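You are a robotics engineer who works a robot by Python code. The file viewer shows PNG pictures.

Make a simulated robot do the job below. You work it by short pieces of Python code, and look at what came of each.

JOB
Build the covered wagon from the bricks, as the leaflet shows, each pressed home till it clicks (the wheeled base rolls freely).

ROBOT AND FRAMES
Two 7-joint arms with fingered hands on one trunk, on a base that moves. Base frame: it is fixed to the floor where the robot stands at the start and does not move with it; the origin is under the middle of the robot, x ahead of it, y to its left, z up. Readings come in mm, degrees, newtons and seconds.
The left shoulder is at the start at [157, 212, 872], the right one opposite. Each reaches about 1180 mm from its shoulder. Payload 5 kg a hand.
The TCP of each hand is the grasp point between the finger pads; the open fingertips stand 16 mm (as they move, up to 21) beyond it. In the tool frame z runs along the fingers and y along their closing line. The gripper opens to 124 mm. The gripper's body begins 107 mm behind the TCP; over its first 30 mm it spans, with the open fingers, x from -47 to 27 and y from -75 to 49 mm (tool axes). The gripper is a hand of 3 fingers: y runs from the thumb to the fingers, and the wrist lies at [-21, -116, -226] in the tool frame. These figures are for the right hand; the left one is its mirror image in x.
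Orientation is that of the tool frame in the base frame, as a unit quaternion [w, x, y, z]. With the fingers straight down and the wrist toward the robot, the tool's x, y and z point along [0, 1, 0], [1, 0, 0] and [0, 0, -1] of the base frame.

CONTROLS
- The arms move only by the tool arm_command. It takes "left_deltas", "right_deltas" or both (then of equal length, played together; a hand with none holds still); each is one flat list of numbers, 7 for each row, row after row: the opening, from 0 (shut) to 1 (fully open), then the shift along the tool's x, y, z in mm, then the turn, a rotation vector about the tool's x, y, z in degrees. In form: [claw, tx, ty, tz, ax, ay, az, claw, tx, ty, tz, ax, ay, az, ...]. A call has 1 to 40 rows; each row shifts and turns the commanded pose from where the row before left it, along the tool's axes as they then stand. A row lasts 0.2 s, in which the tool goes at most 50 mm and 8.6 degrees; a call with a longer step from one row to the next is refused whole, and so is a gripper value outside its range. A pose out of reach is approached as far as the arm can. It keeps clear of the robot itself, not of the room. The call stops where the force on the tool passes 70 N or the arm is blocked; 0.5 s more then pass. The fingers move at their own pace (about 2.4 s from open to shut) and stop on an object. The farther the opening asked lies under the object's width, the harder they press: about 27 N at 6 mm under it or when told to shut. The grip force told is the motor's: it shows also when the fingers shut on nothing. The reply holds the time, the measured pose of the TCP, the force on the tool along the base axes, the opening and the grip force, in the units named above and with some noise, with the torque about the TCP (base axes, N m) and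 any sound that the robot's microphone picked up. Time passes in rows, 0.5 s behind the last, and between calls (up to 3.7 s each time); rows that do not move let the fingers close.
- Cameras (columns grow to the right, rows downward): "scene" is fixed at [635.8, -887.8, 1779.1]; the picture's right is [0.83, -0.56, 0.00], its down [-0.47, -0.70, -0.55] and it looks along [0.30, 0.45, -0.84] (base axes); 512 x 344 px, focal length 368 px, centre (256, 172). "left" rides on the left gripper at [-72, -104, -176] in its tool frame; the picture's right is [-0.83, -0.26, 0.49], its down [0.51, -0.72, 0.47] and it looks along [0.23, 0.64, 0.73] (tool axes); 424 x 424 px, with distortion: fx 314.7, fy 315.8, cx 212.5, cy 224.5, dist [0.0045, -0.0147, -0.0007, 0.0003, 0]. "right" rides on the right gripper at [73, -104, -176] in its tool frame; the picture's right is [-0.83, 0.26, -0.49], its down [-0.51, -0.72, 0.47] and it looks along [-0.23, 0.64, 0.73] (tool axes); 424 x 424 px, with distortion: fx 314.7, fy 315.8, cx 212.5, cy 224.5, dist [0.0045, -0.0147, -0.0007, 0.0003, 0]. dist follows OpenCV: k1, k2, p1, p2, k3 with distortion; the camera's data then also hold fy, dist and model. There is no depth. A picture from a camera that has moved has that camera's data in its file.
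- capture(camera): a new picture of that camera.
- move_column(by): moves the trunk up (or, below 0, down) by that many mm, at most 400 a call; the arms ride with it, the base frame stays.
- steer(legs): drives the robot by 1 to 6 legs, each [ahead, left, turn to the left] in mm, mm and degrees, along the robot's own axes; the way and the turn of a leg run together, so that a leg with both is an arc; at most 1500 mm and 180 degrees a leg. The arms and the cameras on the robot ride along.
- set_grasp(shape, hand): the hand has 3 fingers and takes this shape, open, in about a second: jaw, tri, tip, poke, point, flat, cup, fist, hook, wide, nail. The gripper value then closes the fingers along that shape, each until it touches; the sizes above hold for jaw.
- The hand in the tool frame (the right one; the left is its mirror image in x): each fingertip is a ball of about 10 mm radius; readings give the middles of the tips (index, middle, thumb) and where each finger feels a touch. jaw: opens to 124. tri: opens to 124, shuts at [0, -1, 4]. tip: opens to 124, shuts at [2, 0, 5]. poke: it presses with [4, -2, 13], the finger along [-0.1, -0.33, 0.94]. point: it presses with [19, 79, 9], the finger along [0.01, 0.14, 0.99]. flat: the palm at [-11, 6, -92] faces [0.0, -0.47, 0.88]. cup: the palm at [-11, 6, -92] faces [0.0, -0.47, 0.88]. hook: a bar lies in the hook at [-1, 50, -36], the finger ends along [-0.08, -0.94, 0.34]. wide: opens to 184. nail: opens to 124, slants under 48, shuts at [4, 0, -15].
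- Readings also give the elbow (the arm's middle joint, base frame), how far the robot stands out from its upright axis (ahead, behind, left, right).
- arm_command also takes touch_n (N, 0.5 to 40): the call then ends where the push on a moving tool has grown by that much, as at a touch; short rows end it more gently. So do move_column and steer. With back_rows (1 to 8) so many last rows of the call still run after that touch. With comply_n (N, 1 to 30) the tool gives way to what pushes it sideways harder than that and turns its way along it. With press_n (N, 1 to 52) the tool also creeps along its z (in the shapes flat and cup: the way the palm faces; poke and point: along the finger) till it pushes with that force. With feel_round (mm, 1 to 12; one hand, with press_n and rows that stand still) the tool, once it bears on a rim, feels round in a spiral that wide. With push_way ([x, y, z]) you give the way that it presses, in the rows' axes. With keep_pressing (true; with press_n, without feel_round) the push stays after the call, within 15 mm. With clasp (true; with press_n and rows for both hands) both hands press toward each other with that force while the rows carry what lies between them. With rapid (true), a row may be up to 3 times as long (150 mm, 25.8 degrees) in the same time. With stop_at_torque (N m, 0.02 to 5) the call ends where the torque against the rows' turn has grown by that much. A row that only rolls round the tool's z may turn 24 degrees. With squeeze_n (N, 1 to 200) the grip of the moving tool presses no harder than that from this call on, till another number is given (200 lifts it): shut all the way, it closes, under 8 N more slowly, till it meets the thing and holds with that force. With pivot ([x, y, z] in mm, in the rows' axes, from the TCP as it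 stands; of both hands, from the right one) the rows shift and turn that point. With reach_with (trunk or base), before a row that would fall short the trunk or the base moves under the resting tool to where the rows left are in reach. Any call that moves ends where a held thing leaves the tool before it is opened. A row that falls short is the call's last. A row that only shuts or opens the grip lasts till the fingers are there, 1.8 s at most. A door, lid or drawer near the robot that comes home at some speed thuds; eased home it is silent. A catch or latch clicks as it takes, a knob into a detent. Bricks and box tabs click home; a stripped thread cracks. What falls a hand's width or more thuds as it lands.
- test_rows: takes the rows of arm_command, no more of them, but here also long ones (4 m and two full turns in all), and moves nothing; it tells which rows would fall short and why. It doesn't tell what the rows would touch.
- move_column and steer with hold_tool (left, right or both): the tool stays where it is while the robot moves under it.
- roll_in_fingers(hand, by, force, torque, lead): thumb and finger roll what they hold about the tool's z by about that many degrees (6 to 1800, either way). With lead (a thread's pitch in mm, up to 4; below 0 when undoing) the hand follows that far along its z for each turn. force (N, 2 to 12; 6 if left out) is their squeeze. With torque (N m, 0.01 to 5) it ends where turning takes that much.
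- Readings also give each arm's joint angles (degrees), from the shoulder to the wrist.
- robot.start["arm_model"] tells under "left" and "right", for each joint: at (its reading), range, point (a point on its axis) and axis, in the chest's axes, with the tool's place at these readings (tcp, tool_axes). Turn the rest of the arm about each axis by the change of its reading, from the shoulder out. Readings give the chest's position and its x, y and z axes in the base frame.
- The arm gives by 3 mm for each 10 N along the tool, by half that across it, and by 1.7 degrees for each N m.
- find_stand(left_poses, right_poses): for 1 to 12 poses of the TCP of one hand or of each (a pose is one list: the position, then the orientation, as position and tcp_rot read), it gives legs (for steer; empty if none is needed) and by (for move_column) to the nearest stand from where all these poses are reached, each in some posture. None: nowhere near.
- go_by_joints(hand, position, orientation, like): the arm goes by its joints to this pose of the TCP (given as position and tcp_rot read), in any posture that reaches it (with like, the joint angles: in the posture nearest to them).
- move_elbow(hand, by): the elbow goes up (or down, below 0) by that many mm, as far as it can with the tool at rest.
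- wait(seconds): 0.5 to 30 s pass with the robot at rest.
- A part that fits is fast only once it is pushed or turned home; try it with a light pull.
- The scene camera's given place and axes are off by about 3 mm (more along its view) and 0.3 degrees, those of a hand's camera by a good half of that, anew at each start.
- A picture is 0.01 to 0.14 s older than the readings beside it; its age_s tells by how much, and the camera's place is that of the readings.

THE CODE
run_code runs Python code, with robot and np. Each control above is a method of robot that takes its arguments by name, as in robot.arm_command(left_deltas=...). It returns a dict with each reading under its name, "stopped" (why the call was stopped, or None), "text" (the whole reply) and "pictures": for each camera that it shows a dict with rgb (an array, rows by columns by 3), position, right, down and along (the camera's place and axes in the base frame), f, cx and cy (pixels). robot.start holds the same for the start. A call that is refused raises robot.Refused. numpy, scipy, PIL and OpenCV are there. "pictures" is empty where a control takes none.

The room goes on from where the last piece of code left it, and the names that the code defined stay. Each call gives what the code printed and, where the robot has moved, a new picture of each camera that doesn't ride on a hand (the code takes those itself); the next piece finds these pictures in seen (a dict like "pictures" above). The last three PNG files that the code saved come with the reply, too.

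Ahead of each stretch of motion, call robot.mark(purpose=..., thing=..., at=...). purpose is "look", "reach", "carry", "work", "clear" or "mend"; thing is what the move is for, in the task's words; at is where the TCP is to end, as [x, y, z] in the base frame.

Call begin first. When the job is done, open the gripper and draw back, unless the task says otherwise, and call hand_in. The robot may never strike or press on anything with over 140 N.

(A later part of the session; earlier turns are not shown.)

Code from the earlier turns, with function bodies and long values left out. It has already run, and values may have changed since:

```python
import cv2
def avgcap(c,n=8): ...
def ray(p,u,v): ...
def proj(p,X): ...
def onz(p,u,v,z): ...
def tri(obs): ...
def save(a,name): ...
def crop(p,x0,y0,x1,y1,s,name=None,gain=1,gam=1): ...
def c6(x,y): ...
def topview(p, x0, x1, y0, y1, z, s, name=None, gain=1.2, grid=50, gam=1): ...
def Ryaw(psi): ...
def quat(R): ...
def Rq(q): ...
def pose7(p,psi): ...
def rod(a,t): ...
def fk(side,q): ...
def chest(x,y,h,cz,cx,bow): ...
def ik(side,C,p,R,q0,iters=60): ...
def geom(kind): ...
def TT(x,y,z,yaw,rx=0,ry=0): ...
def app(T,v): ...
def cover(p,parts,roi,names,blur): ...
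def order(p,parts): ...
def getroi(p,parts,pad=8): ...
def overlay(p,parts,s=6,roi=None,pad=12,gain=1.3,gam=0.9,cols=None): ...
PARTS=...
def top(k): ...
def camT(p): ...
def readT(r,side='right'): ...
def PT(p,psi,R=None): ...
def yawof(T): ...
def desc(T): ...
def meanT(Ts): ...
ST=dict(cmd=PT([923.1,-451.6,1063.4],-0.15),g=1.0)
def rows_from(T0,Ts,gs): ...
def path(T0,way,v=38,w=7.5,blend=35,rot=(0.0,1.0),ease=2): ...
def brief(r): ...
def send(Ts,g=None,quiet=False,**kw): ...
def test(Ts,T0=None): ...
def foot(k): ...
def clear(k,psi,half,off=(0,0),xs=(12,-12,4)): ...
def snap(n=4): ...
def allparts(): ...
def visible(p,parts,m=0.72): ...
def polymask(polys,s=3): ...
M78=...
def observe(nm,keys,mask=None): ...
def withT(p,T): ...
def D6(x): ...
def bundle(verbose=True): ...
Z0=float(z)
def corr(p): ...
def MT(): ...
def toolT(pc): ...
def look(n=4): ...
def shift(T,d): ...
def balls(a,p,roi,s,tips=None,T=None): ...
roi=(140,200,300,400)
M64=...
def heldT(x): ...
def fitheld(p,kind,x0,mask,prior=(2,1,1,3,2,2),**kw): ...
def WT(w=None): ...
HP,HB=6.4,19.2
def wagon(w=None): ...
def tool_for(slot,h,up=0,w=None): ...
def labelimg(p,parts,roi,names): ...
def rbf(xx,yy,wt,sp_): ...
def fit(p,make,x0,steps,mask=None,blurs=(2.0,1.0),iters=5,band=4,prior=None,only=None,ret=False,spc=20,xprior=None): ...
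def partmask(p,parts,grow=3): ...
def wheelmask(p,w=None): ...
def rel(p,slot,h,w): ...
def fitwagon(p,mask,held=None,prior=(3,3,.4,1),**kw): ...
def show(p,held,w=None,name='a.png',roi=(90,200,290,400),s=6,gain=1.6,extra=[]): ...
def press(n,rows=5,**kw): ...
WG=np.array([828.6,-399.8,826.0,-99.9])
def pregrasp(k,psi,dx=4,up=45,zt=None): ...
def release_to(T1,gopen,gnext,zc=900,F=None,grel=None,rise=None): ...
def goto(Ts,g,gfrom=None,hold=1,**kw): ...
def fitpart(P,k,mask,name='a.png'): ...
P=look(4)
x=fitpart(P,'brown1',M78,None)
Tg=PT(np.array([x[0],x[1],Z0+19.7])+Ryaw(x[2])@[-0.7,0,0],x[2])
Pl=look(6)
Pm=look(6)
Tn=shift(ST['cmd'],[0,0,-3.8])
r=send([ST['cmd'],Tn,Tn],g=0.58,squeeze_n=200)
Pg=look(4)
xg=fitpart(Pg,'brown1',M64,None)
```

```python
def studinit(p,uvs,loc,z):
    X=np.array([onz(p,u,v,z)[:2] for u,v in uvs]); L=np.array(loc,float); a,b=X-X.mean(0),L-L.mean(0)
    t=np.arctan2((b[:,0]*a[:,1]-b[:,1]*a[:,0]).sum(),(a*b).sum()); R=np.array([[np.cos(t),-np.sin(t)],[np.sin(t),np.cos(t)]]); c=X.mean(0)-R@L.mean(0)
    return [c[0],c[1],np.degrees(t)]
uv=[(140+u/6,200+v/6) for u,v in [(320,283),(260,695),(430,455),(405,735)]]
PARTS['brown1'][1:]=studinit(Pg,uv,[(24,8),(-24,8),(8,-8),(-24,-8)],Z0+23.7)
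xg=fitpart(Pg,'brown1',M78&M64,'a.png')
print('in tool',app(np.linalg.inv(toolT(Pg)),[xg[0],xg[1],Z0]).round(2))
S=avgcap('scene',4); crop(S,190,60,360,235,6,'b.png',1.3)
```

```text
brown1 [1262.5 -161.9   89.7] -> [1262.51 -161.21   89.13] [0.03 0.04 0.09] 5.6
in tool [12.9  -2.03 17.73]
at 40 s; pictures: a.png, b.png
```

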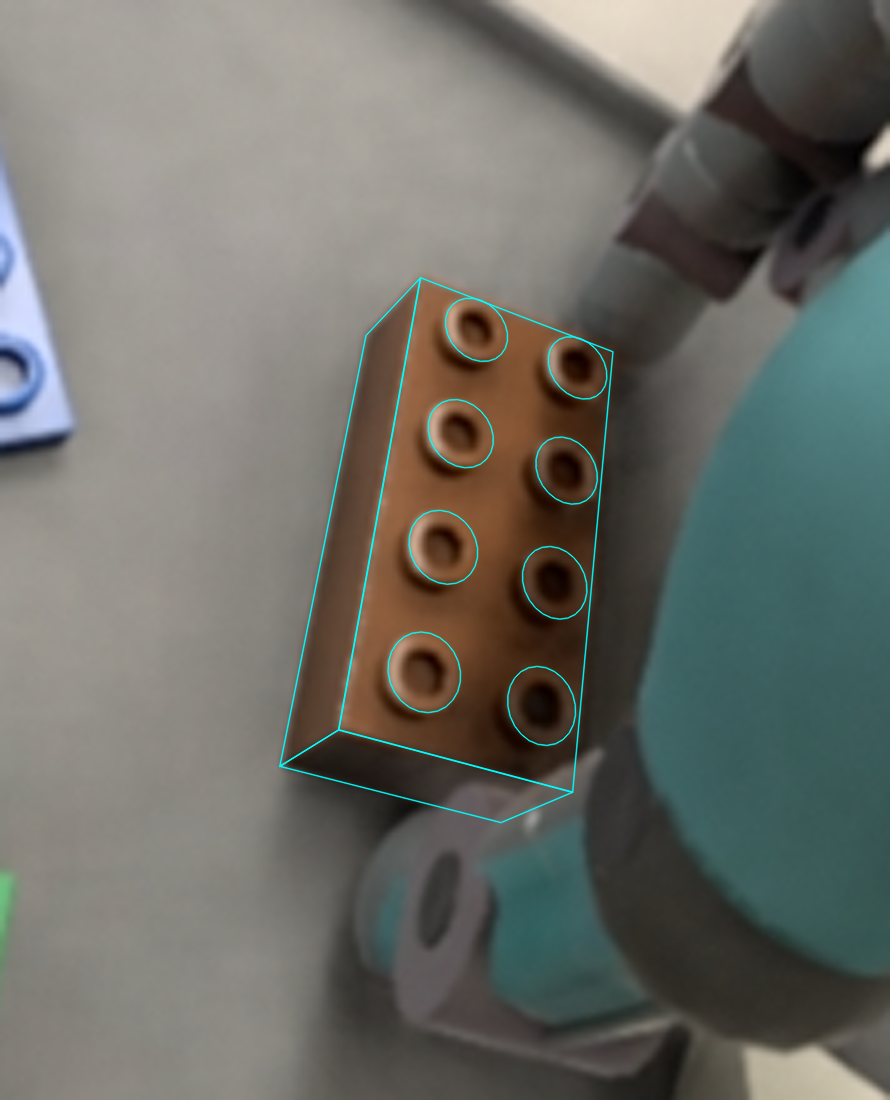

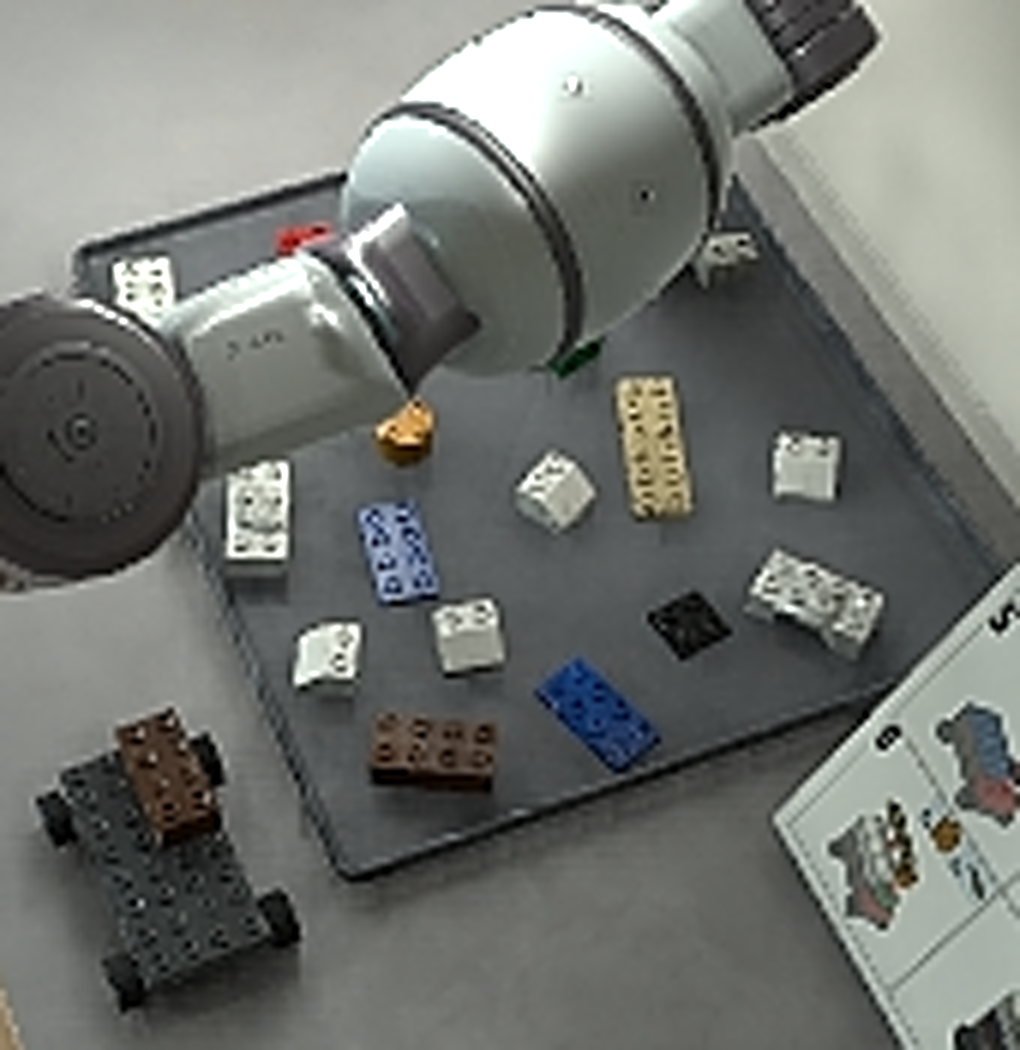

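```python
PARTS['brown1'][1:]=list(xg)
cur=toolT(Pg); cur[2,3]=822.5; ST['cmd']=cur
Tg=PT(np.array([xg[0],xg[1],Z0+17.5])+Ryaw(xg[2])@[-0.7,1.3,0],xg[2]); print(desc(Tg))
r=send(path(ST['cmd'],[Tg],v=8,w=5,ease=1))
Pg=look(4); xg=fitpart(Pg,'brown1',M64,None); print(desc(toolT(Pg)),desc(Pg['read']))
print('in tool',app(np.linalg.inv(toolT(Pg)),[xg[0],xg[1],Z0]).round(2), xg[2]-yawof(toolT(Pg)))
r=send([ST['cmd']],g=0.0)
Pl=look(6)
save(np.hstack([balls(overlay(p,[],5,roi=roi,gain=2),p,roi,5) for p in(Pg,Pl)]),'a.png')
```

```text
[1263.23 -159.92  821.75   89.13    0.      0.  ]
41.4 | [1262.5, -160.6, 820.6] | [0.3, 0.2, -0.8] | [0.03, -0.02, 0.0] | 70.3 | 0.1 | [[0.3, 44.9, 4.8], [-13.9, -3.5, -56.6], [0.1, -47.2, 4.1]] | [87.9, 20.0, -46.9, 38.6, 85.9, -82.8, -82.7] stopped: None {"right joints allow a turn about the tool's z of": [210.0, -10.0]}
brown1 [1262.5 -161.2   89.1] -> [1263.24 -160.61   89.34] [0.04 0.05 0.13] 3.6
[ 1.26373e+03 -1.59310e+02  8.20570e+02  8.90900e+01 -8.00000e-02
 -1.00000e-01] [ 1.2625e+03 -1.6060e+02  8.2060e+02  8.8970e+01 -1.1000e-01  0.0000e+00]
in tool [ 0.49 -1.33 16.32] 0.2532032853455348
42.5 | [1263.2, -159.0, 823.3] | [0.0, 0.3, 4.0] | [-0.09, 0.0, -0.03] | 56.7 | 0.1 | [[-1.0, 36.7, 5.1], [-13.1, -3.3, -55.6], [0.0, -40.3, 3.8]] | [88.1, 20.0, -46.9, 38.6, 86.0, -82.9, -82.5] stopped: None {'left_mean force': [-0.14, 0.15, -0.3], 'right_mean force': [0.42, 0.18, 1.99], "right joints allow a turn about the tool's z of": [210.0, -10.0]}
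at 43 s; pictures: scene, a.png
```

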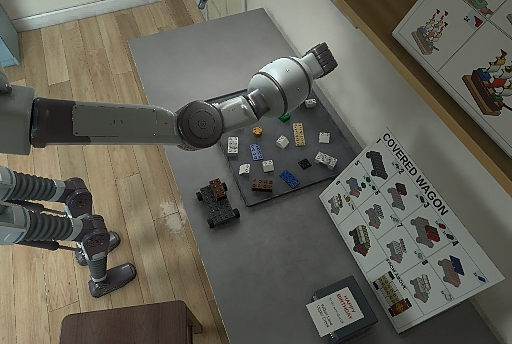

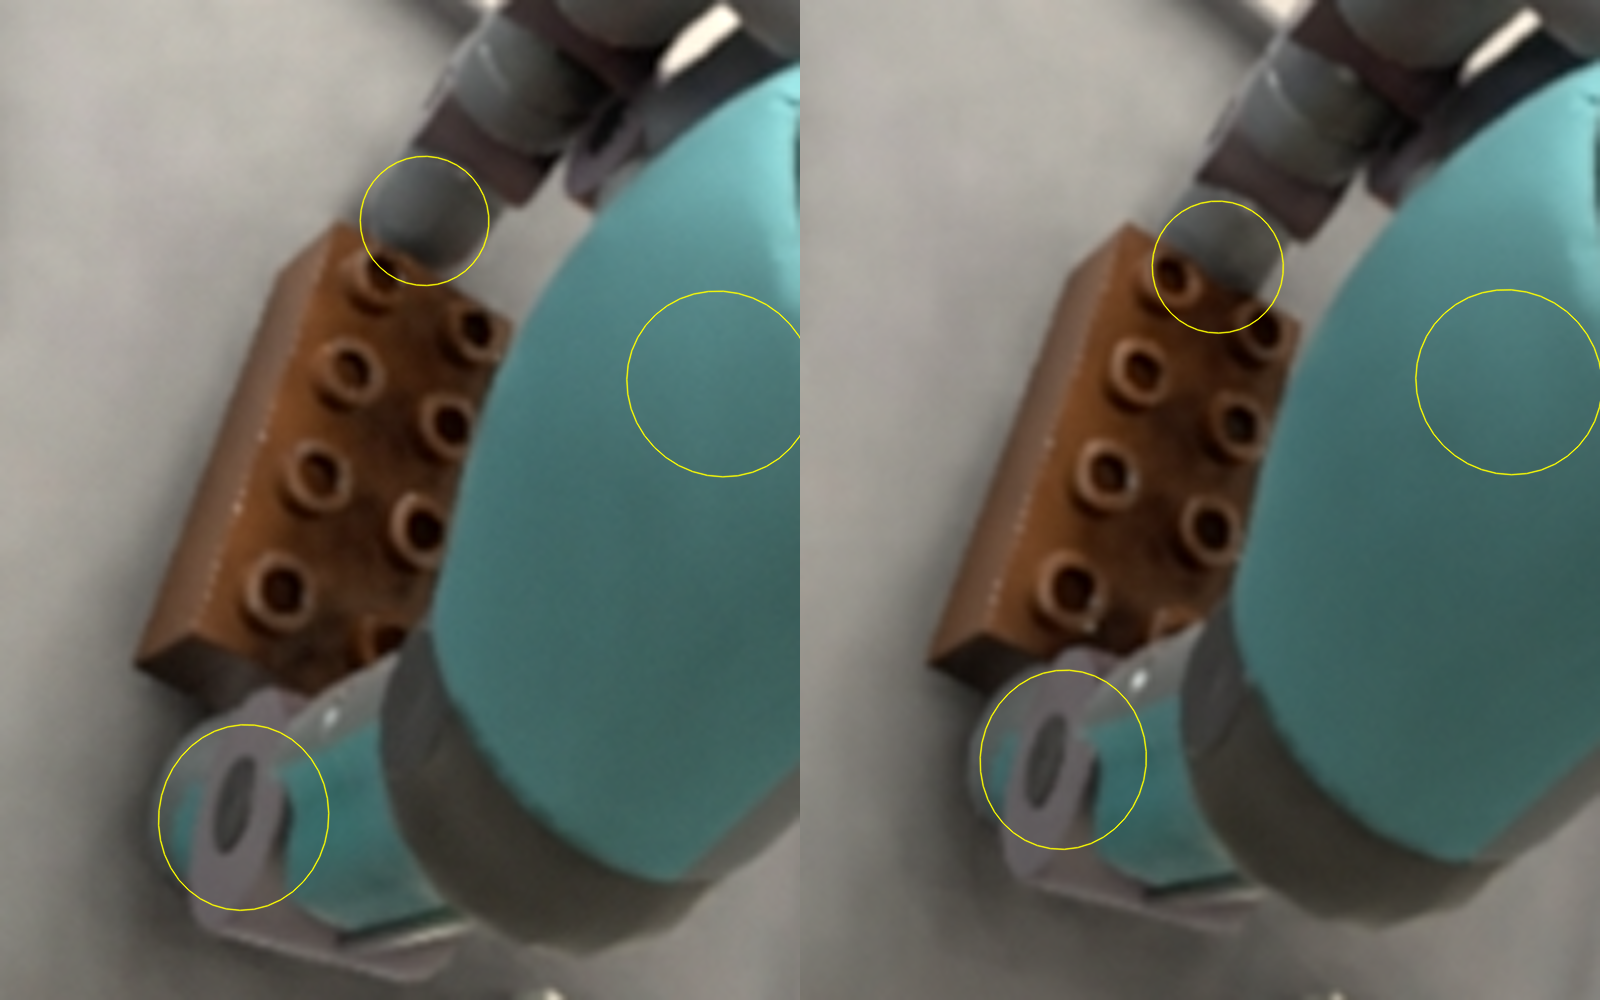

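```python
r=robot.wait(seconds=0.5); ST['r']=r; brief(r)
Pm=look(6)
save(np.hstack([balls(overlay(p,[],5,roi=roi,gain=2),p,roi,5) for p in(Pl,Pm)]),'a.png')
```

```text
43.0 | [1262.2, -159.3, 823.4] | [0.3, 0.9, 9.7] | [0.18, -0.05, -0.12] | 52.2 | 26.8 | [[1.0, 34.2, 4.6], [-13.3, -4.3, -57.2], [-0.1, -38.7, 3.9]] | [88.1, 20.0, -46.8, 38.6, 86.0, -82.9, -82.5] stopped: None {'left_mean force': [0.71, -0.24, 0.34], 'right_mean force': [0.51, 0.48, 6.72]}
at 43 s; pictures: scene, a.png
```

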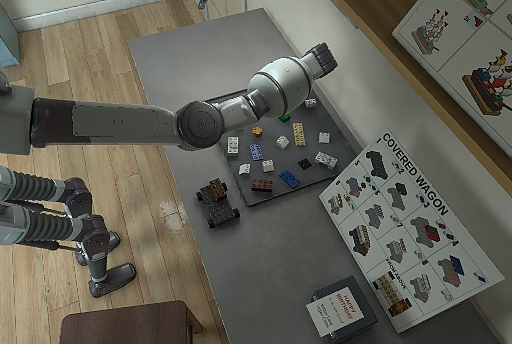

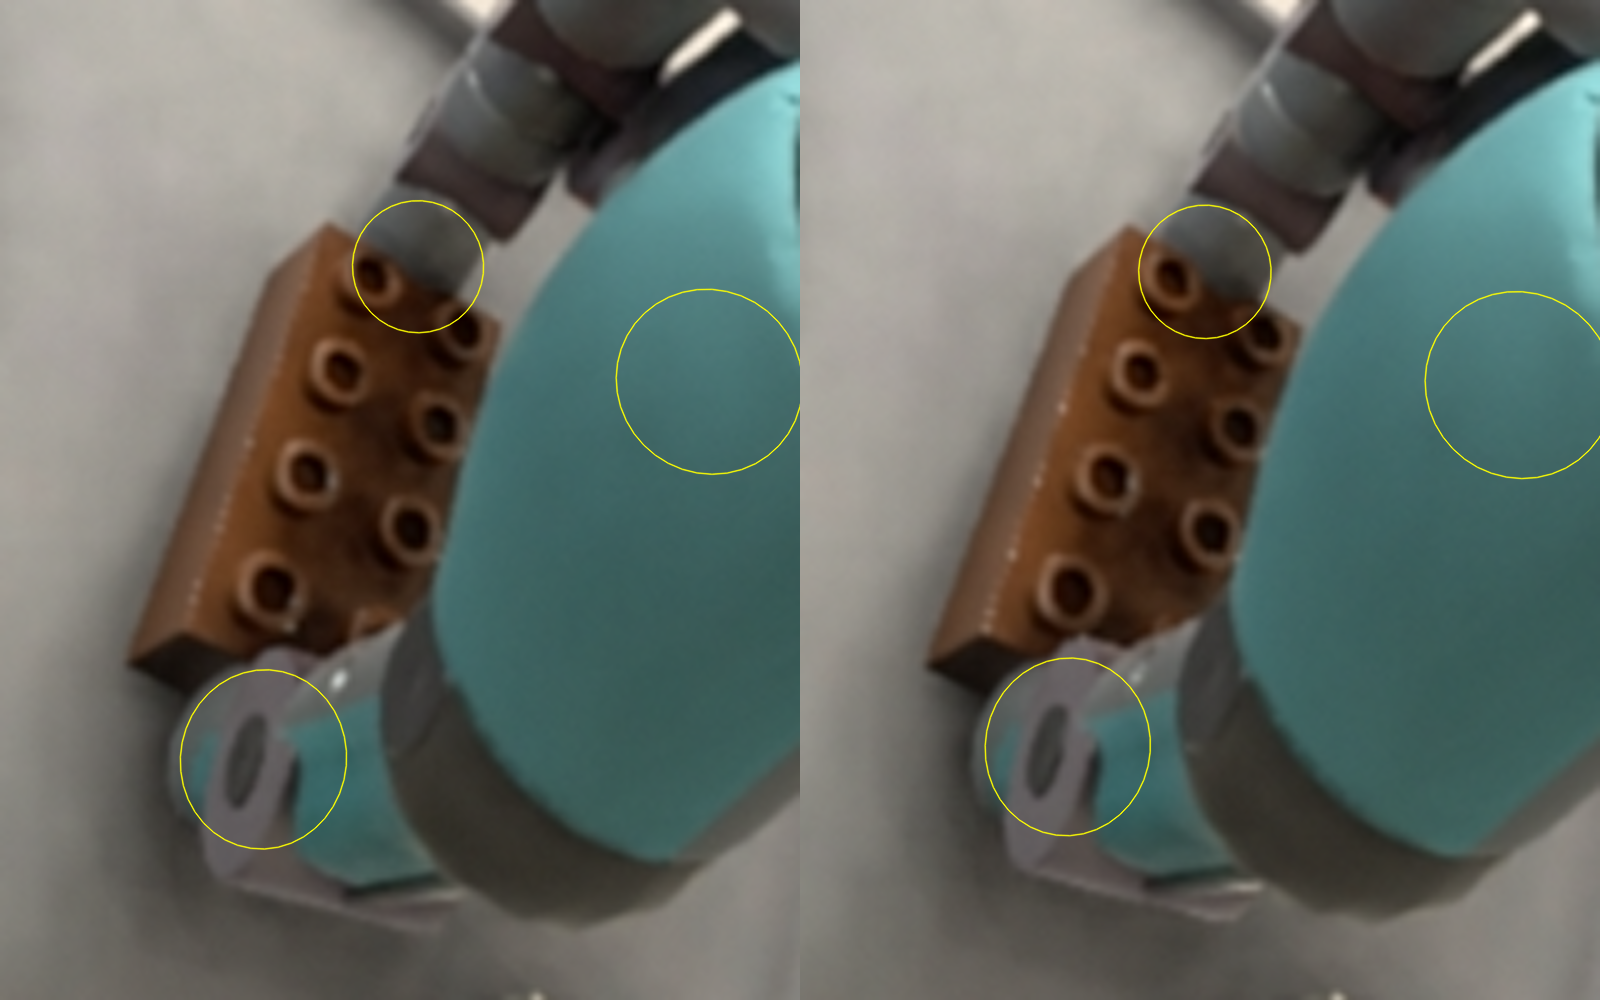

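```python
MT64=polymask([[(1272,470),(960,370),(860,395),(740,490),(660,640),(625,730),(640,762),(690,790),(722,780),(690,870),(672,945),(630,972),(590,975),(545,985),(515,1020),(520,1090),(550,1125),(700,1160),(800,1165),(1070,930),(1272,1230)]])
H=np.array([0.5,-2.0,19.2,0.2,0,0])
slot=TT(-32,-16,HP,180)
def carry(slot,H,up=14,zc=None,zfrom=None):
    robot.mark(purpose="carry",thing=ST['thing'],at=tool_for(slot,H)[:3,3].round().tolist())
    T1=tool_for(slot,H,up); p0=ST['cmd'][:3,3]; p1=T1[:3,3]; zc=max(900,p1[2]+28) if zc is None else zc
    Ts=path(ST['cmd'],[[p0[0],p0[1],zfrom or min(zc,900)],[p1[0],p1[1],zc],T1],blend=35,rot=(0.1,0.92))
    t=test(Ts)
    if not t.startswith('every row'): print(t); raise RuntimeError('reach')
    r=send(Ts+[Ts[-1]]); P=look(8); print('aim',desc(T1),'is',desc(toolT(P))); return P
ST['thing']='second brown 2x4 brick'
P=carry(slot,H,up=30)
h,inf=fitheld(P,'b24',H,MT64,prior=(3,2,1.5,3,5,3)); print(h.round(2),inf['sd'],inf['rms'])
w,inf=fitwagon(P,MT64,('b24',h),prior=(4,4,1,2),blurs=(3,1.7,1)); print(w.round(2),inf['sd'],inf['rms'],'rel',rel(P,slot,h,w))
show(P,('b24',h),w,roi=(90,200,290,424),s=5)
```

```text
47.3 | [817.7, -364.4, 882.9] | [-0.2, -0.8, 0.5] | [0.0, -0.02, -0.02] | 48.4 | 27.1 | [[0.7, 33.3, 5.3], [-13.2, -3.0, -70.9], [0.5, -38.0, 4.6]] | [33.9, 93.4, -32.3, 120.1, 118.1, -49.0, -69.9] stopped: None {'right_touch': [[1.3, 29.3, 5.1], None, [-0.7, -34.2, 4.6]], "right joints allow a turn about the tool's z of": [30.0, -150.0]}
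aim [ 819.18 -363.64  881.6    79.9     0.      0.  ] is [ 8.1888e+02 -3.6571e+02  8.8328e+02  8.0230e+01  2.4000e-01  1.1000e-01]
[-0.7   1.81 22.02  1.21  0.56 -1.28] [0.19 0.21 0.27 0.15 0.36 0.27] 7.7
[ 830.39 -402.85  828.13  -99.66] [0.08 0.04 0.16 0.07] 8.3 rel [-4.41 -0.93 26.72 -0.68  1.04  1.11]
at 47 s; pictures: scene, a.png
```

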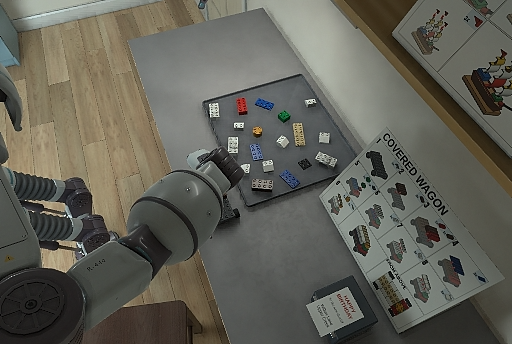

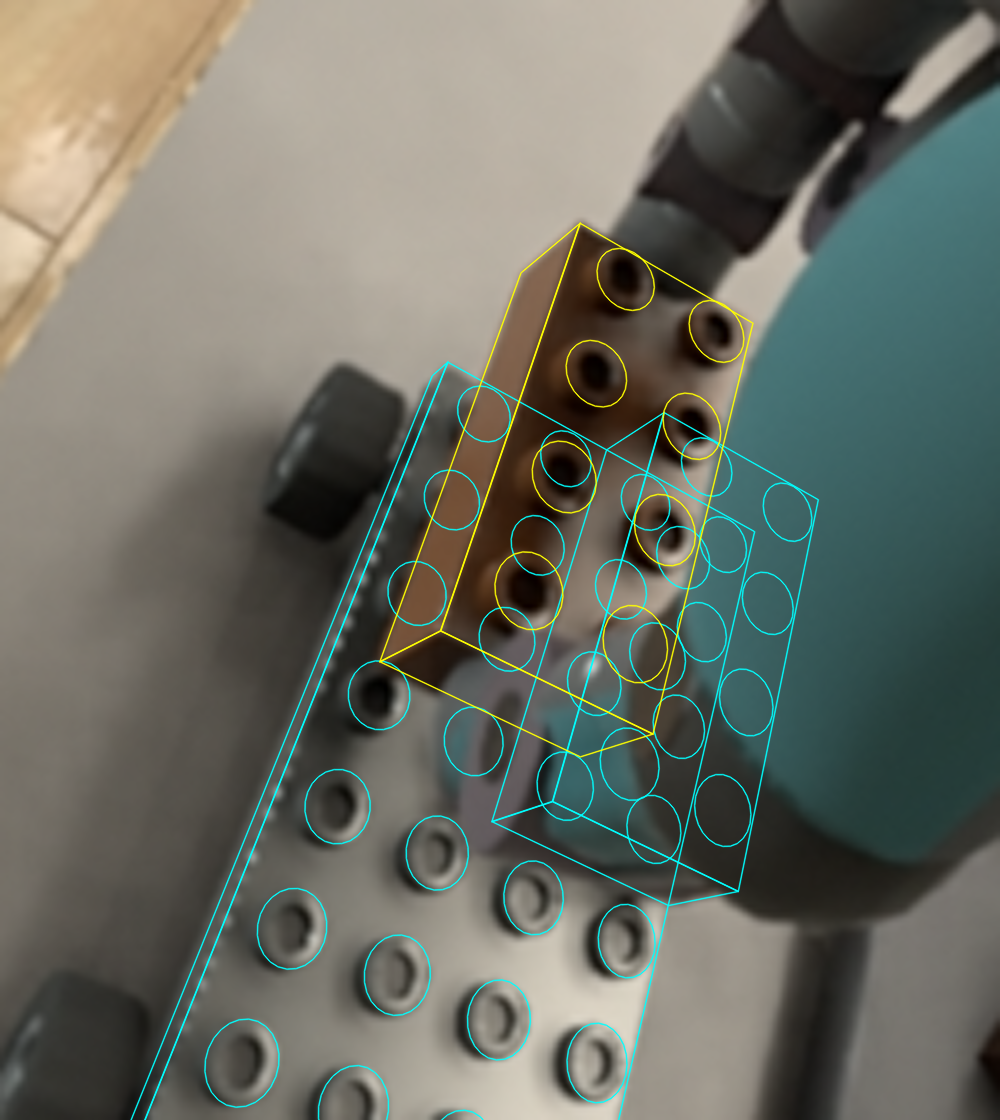

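```python
for nm,p in [('Pg',Pg),('Pl',Pl),('Pm',Pm),('P',P)]:
    print(nm,desc(toolT(p)))
    for z in(16,19,22):
        h,inf=fitheld(p,'b24',[0.5,-1.5+(z-16)*.55,z,0.2,0,0],MT64,prior=(3,3,.01,3,5,3),blurs=(1.5,1)); print('  ',h.round(2),inf['rms'])
    h,inf=fitheld(p,'b24',[0.5,0,19,0.2,0,0],MT64,prior=(3,5,5,3,5,3),blurs=(1,),iters=10,ret=True); print('   free',h.round(2),inf['rms'])
save(cv2.resize(inf['pair']*1.6,None,fx=8,fy=8,interpolation=cv2.INTER_CUBIC),'a.png')
```

```text
Pg [ 1.26367e+03 -1.59280e+02  8.20620e+02  8.90800e+01 -9.00000e-02
 -1.00000e-01]
   [ 0.34 -1.47 16.    0.27 -0.64 -0.18] 3.6
   [-5.30e-01  6.60e-01  1.90e+01  8.40e-01 -1.00e-02 -1.24e+00] 3.7
   [-1.39  3.04 22.    1.36  0.65 -2.73] 4.0
   free [-0.08 -0.42 17.56  0.53 -0.29 -0.57] 3.6
Pl [ 1.26255e+03 -1.58110e+02  8.23860e+02  8.89300e+01 -1.10000e-01
 -1.00000e-01]
   [ 1.53 -2.7  16.    0.02 -1.22  1.26] 3.6
   [ 0.69 -0.42 19.    0.65 -0.53 -0.15] 3.4
   [-0.2   1.66 22.    1.05  0.08 -1.16] 3.5
   free [ 0.19  0.43 20.28  0.8  -0.55 -0.55] 3.4
Pm [ 1.26247e+03 -1.59610e+02  8.21600e+02  8.90200e+01 -1.00000e-01
 -6.00000e-02]
   [ 1.47 -3.06 16.   -0.09 -1.03  1.15] 3.8
   [ 0.69 -0.83 19.    0.43 -0.16 -0.12] 3.6
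   [-0.38  1.34 22.    0.97 -0.03 -1.25] 3.7
   free [ 0.27 -0.11 20.    0.56 -0.3  -0.47] 3.6
P [ 8.1888e+02 -3.6571e+02  8.8328e+02  8.0230e+01  2.4000e-01  1.1000e-01]
   [ 1.22 -2.66 16.    0.   -0.25  1.51] 8.8
   [ 0.29 -0.43 19.    0.71  0.18  0.08] 8.1
   [-0.78  1.68 22.    1.14  0.24 -1.01] 7.6
   free [-0.88  1.96 22.13  1.32  0.17 -1.45] 7.8
at 47 s; pictures: a.png
```

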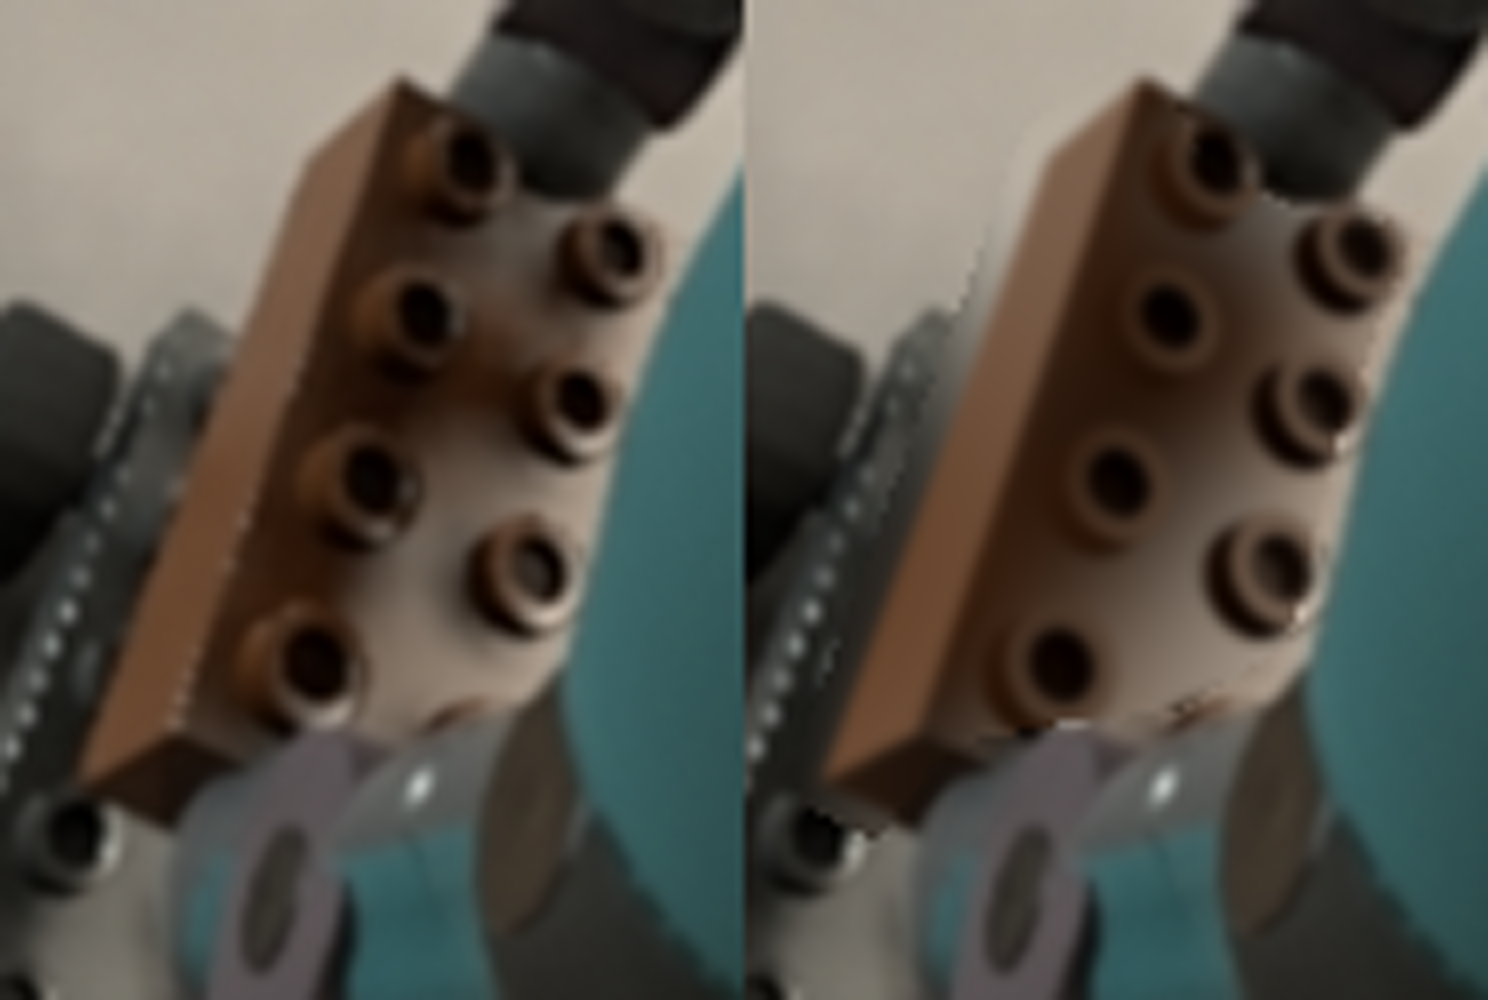

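```python
H,inf=fitheld(P,'b24',[0.4,-0.8,18.6,0.6,0,0.2],MT64,prior=(3,3,.05,3,.5,.3),blurs=(1,)); print(H.round(2))
w,inf=fitwagon(P,MT64,('b24',H),prior=(4,4,1,2),blurs=(1.7,1)); print(w.round(2),rel(P,slot,H,w))
def step(P,w,slot,H,up,off=(0,0),v=8,hold=1,n=8,**kw):
    global WG
    WG=w.copy(); ST['cmd']=toolT(P); T1=tool_for(TT(off[0],off[1],0,0)@slot,H,up)
    Ts=path(ST['cmd'],[T1],v=v,w=3,ease=1); r=send(Ts+[Ts[-1]]*hold,**kw); return look(n)
P=step(P,w,slot,H,9,off=(0,-1.2),touch_n=5)
h,inf=fitheld(P,'b24',H,MT64,prior=(3,3,.05,3,.5,.3),blurs=(1,)); print(h.round(2))
w,inf=fitwagon(P,MT64,('b24',h),prior=(4,4,1,2),blurs=(2.5,1.5,1)); print(w.round(2),inf['sd'],inf['rms'],'rel',rel(P,slot,h,w))
show(P,('b24',h),w,roi=(90,200,290,424),s=5)
```

```text
[ 0.34 -0.62 18.6   0.59 -0.03  0.08]
[ 829.   -403.27  826.47  -99.31] [-2.74 -0.45 31.81 -0.08 -0.31  0.14]
48.6 | [816.8, -367.8, 859.9] | [0.2, 0.0, -0.6] | [0.01, 0.03, -0.02] | 48.4 | 26.8 | [[0.7, 33.3, 5.3], [-13.2, -3.0, -70.9], [0.5, -38.0, 4.6]] | [32.8, 92.1, -33.5, 118.9, 117.4, -47.4, -71.2] stopped: None {'right_touch': [[1.3, 30.0, 5.0], None, [0.0, -33.3, 3.7]], "right joints allow a turn about the tool's z of": [30.0, -150.0]}
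[ 4.100e-01 -6.300e-01  1.861e+01  7.600e-01  1.300e-01 -1.000e-02]
[ 829.8  -402.98  827.98  -99.75] [0.08 0.03 0.15 0.08] 7.8 rel [-0.03 -1.66  6.78 -0.05  0.25  0.26]
at 49 s; pictures: scene, a.png
```

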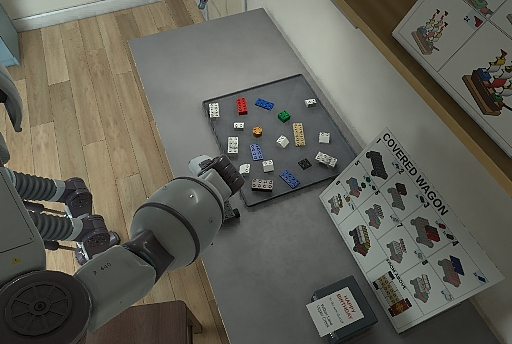

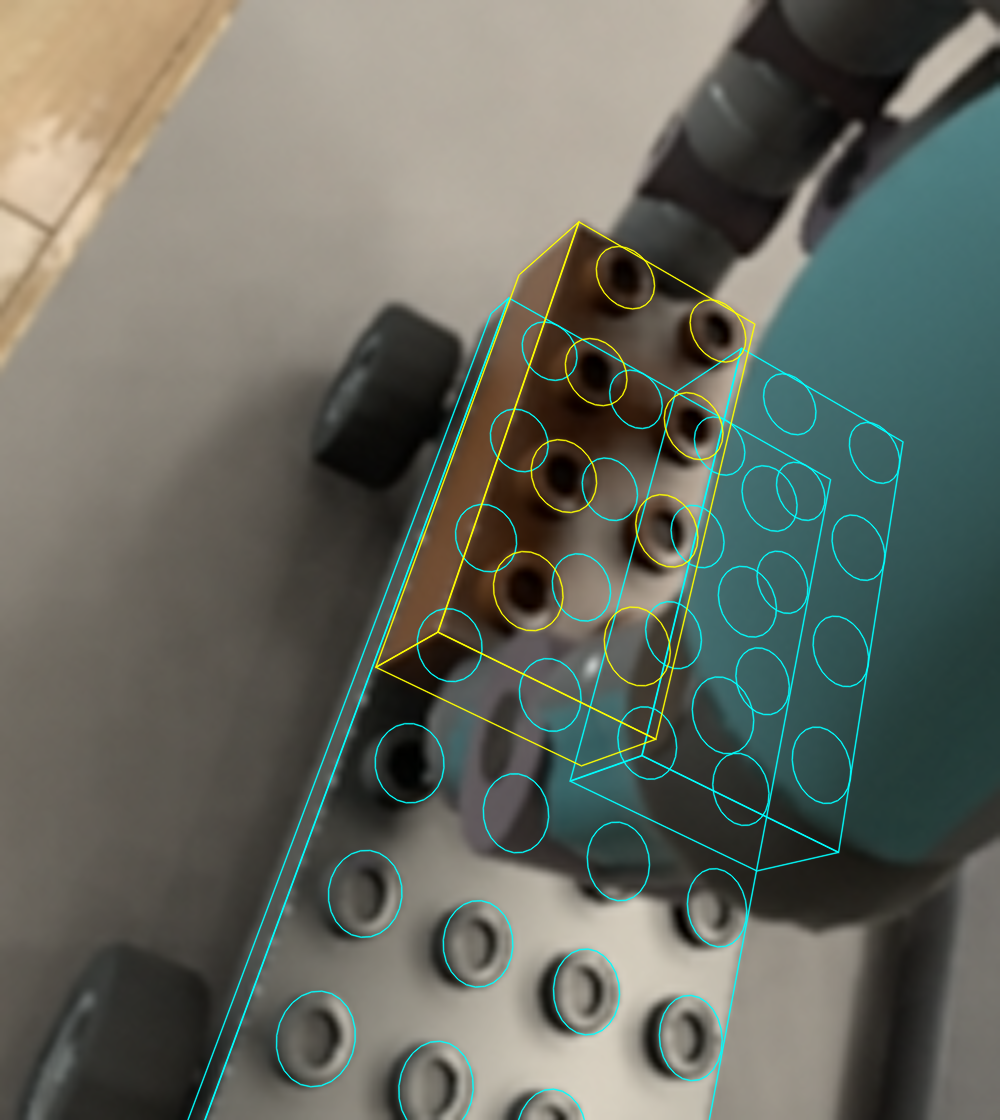

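```python
H=h.copy()
w,inf=fit(P,lambda x:wagon(x),[829,-403,826.7,-99.7],[.25,.25,.25,.3],mask=MT64&wheelmask(P)&partmask(P,[('b24',toolT(P)@heldT(H))]),prior=(4,4,.03,2),blurs=(1,)); print(w.round(2),inf['rms'],rel(P,slot,H,w))
def settle(P,w,slot,H,up=5.5,depth=11,off=(0,0),tn=5):
    global WG
    robot.mark(purpose="work",thing=ST['thing'],at=tool_for(slot,H,0,w)[:3,3].round().tolist())
    WG=w.copy(); ST['cmd']=toolT(P); T1=tool_for(TT(off[0],off[1],0,0)@slot,H,up)
    Ts=path(ST['cmd'],[T1],v=5,w=3,ease=0)+[shift(T1,[0,0,-2.*i]) for i in range(1,int(depth/2)+1)]
    r=send(Ts,touch_n=tn,quiet=True); print(r['right_position'],r['right_contact_force'],r['right_ft_torque'],r.get('heard'),r['stopped']); return look(6)
P=settle(P,w,slot,H,up=6)
h,inf=fitheld(P,'b24',H,MT64,prior=(3,3,.05,3,2,.3),blurs=(1,)); print(h.round(2))
w,inf=fitwagon(P,MT64,('b24',h),prior=(4,4,.1,2),blurs=(2,1)); print(w.round(2),inf['sd'],inf['rms'],'rel',rel(P,slot,h,w))
```

```text
[ 829.29 -403.19  826.7   -99.74] 10.2 [-0.32 -1.19  8.06 -0.05  0.25  0.25]
[819.5, -366.9, 854.2] [0.0, -0.5, 0.4] [0.02, -0.03, -0.02] None stopped in row 5 (right hand): the force on the tool changed by as much as was asked; the commanded pose now lies on the row's line, as far along as the tool got
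[ 0.51 -0.64 18.63  0.74  0.69 -0.04]
[ 830.13 -402.58  826.76  -99.89] [0.06 0.03 0.09 0.08] 8.2 rel [ 1.36 -0.71  1.95 -0.42 -0.33  0.29]
at 50 s; pictures: scene
```

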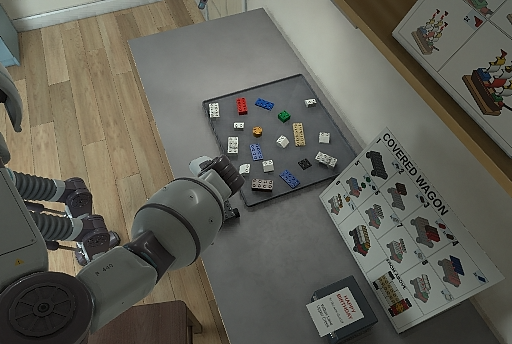

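```python
show(P,('b24',h),w,roi=(130,225,270,424),s=7,gain=2)
crop(P,130,225,270,424,7,'b.png',2.2,0.8)
```

```text
at 50 s; pictures: a.png, b.png
```

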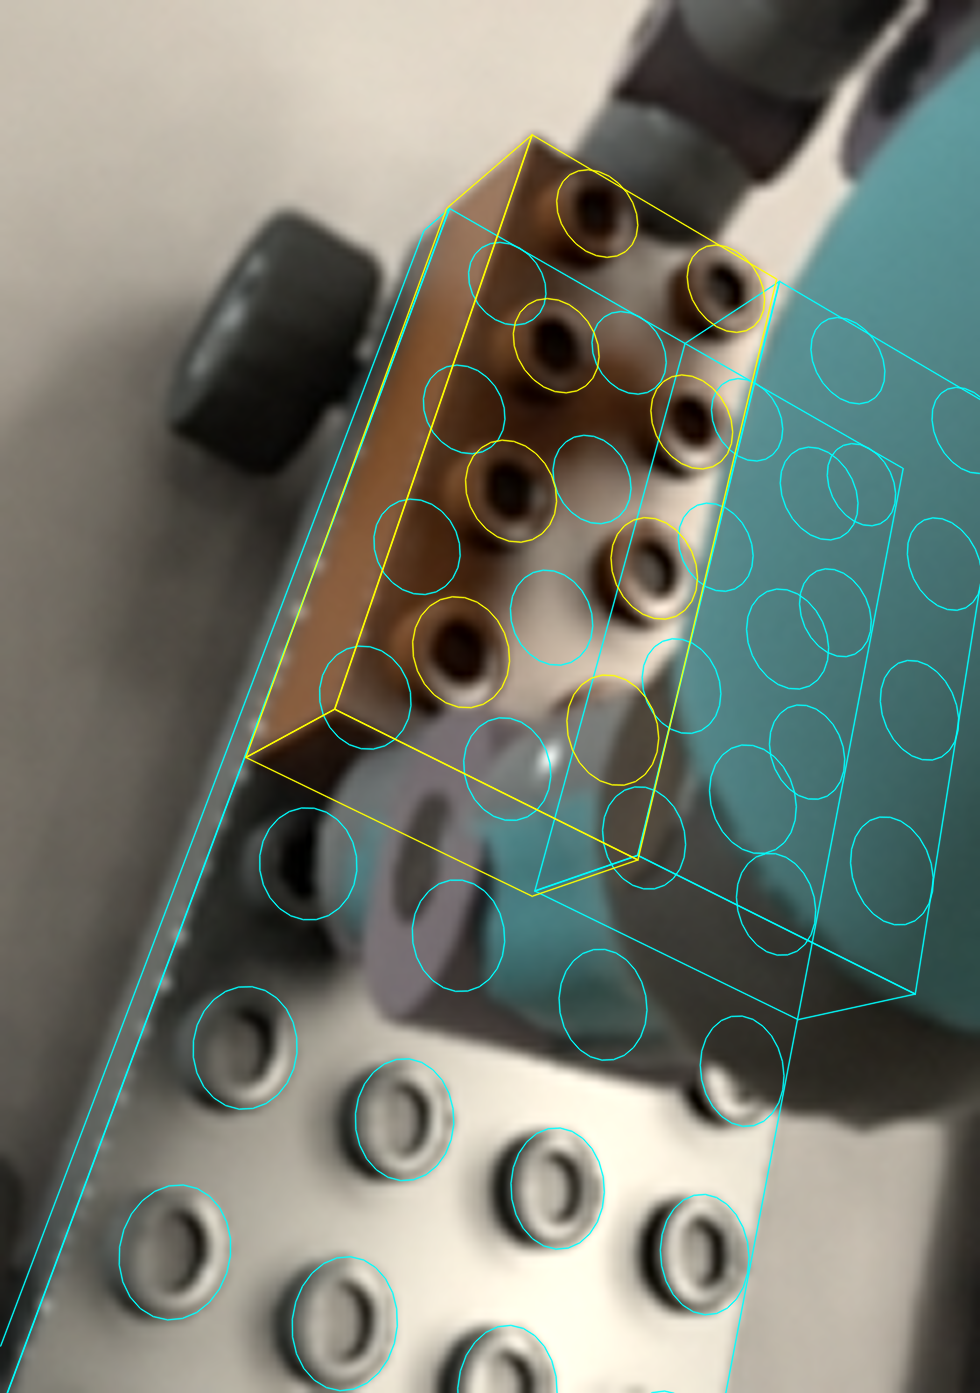

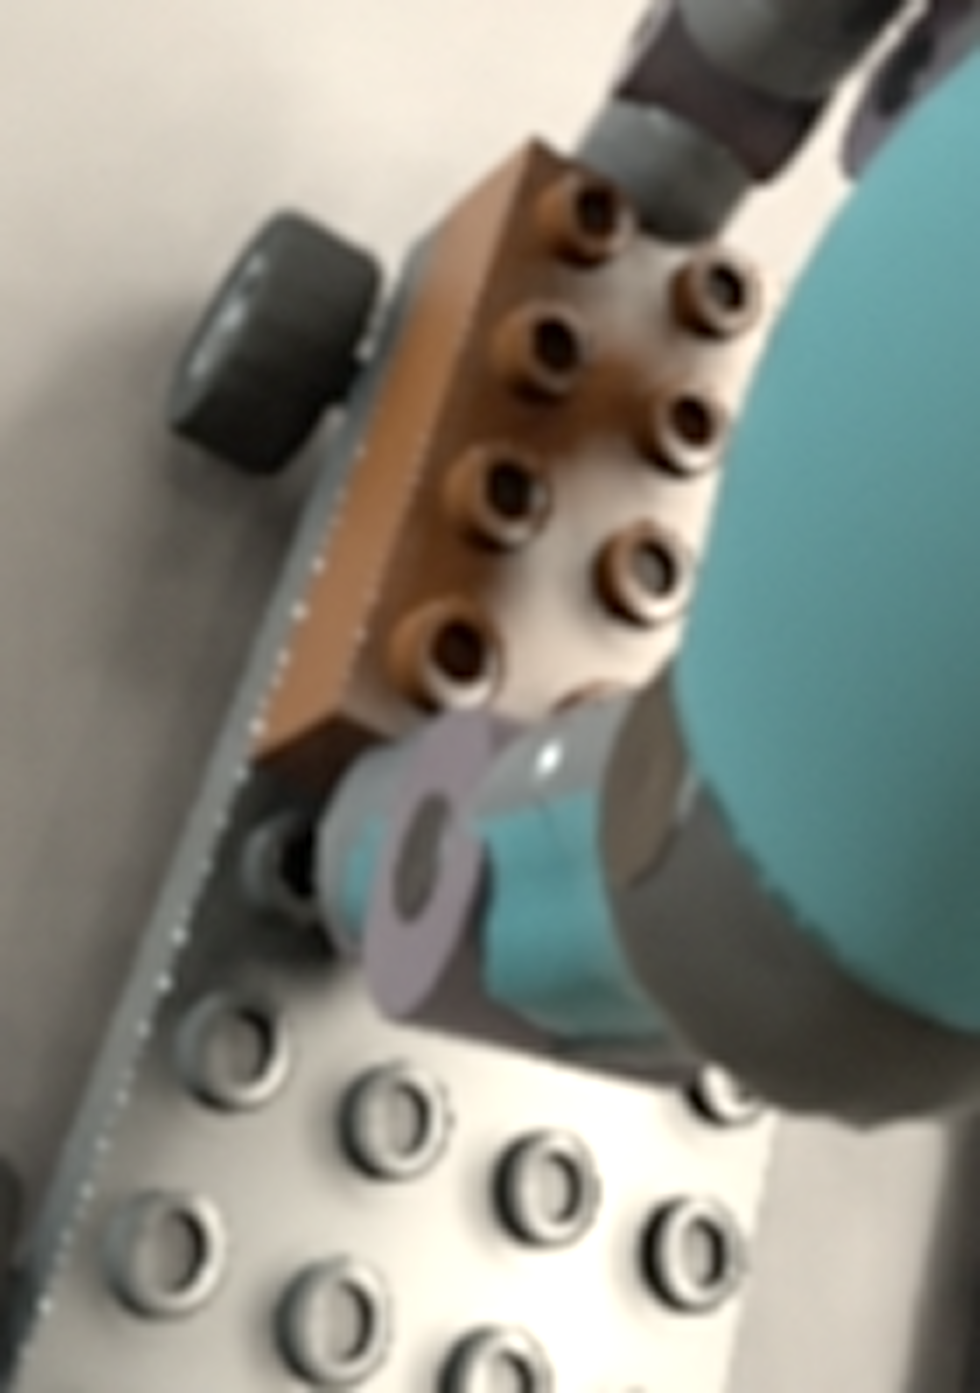

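```python
H=h.copy()
P=settle(P,w,slot,H,up=3.2,depth=8,off=(-0.3,0.1))
h,inf=fitheld(P,'b24',H,MT64,prior=(3,3,.05,3,2,.3),blurs=(1,)); print(h.round(2))
w,inf=fitwagon(P,MT64,('b24',h),prior=(4,4,.1,2),blurs=(2,1)); print(w.round(2),inf['sd'],inf['rms'],'rel',rel(P,slot,h,w))
crop(P,130,225,270,424,6,'b.png',2.2,0.8);
```

```text
[819.1, -367.0, 853.8] [0.2, 0.3, 0.8] [0.07, -0.03, 0.0] None stopped in row 5 (right hand): the force on the tool changed by as much as was asked; the commanded pose now lies on the row's line, as far along as the tool got
[ 4.100e-01 -5.500e-01  1.865e+01  7.800e-01  5.500e-01  1.000e-02]
[ 829.65 -397.64  826.84  -99.77] [0.06 0.03 0.08 0.08] 8.5 rel [ 1.55 -0.55  2.71  0.04  0.21 -0.21]
at 52 s; pictures: scene, b.png
```

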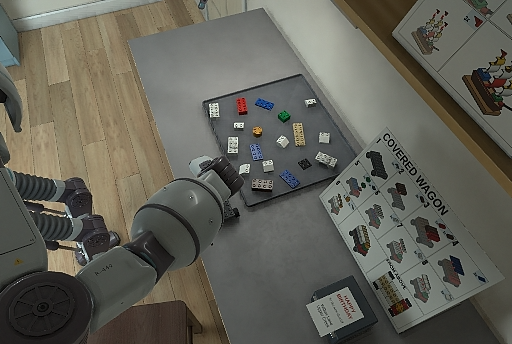

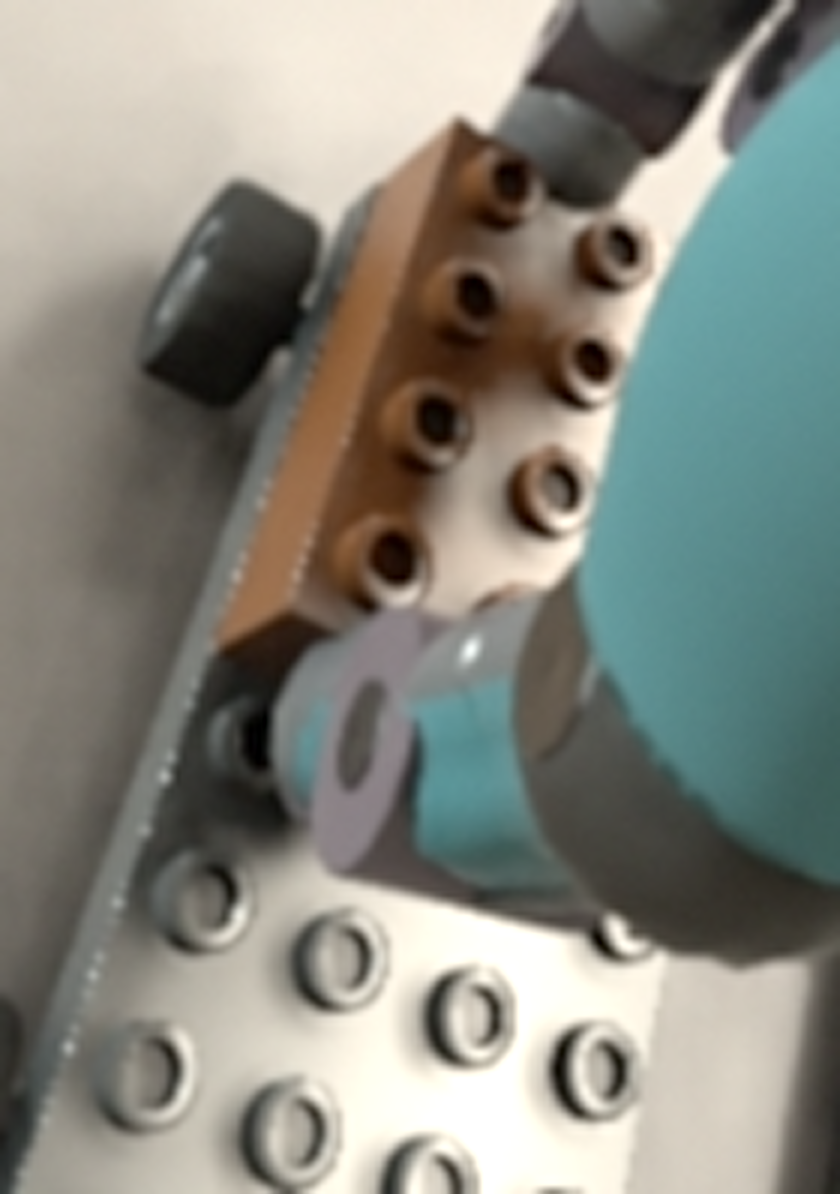

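```python
H=h.copy(); WG=w.copy()
r=press(26)
P=look(6)
h,inf=fitheld(P,'b24',H,MT64,prior=(3,3,2,3,2,.3),blurs=(1,)); print(h.round(2))
w,inf=fitwagon(P,MT64,('b24',h),prior=(4,4,1,2),blurs=(2,1)); print(w.round(2),inf['sd'],inf['rms'],'rel',rel(P,slot,h,w))
crop(P,130,225,270,424,6,'b.png',2.2,0.8);
```

```text
52.9 | [819.7, -364.2, 851.9] | [-1.2, 0.6, 26.0] | [0.0, 0.03, 0.06] | 48.7 | 27.5 | [[0.7, 33.3, 5.3], [-13.2, -3.0, -70.9], [0.2, -37.6, 3.0]] | [32.4, 91.0, -33.4, 118.6, 115.8, -46.6, -70.5] stopped: None {'left_mean force': [0.03, 0.12, -0.02], 'right_mean force': [-1.47, 0.23, 18.55], 'right_touch': [[0.8, 30.0, 5.9], None, [0.6, -32.9, 3.2]], "right joints allow a turn about the tool's z of": [30.0, -150.0]}
[-0.06  0.49 19.22  0.84  0.95 -0.13]
[ 830.44 -398.82  826.93  -99.98] [0.08 0.03 0.13 0.07] 8.3 rel [ 0.31  0.95 -1.08 -0.13  0.42  0.03]
at 53 s; pictures: scene, b.png
```

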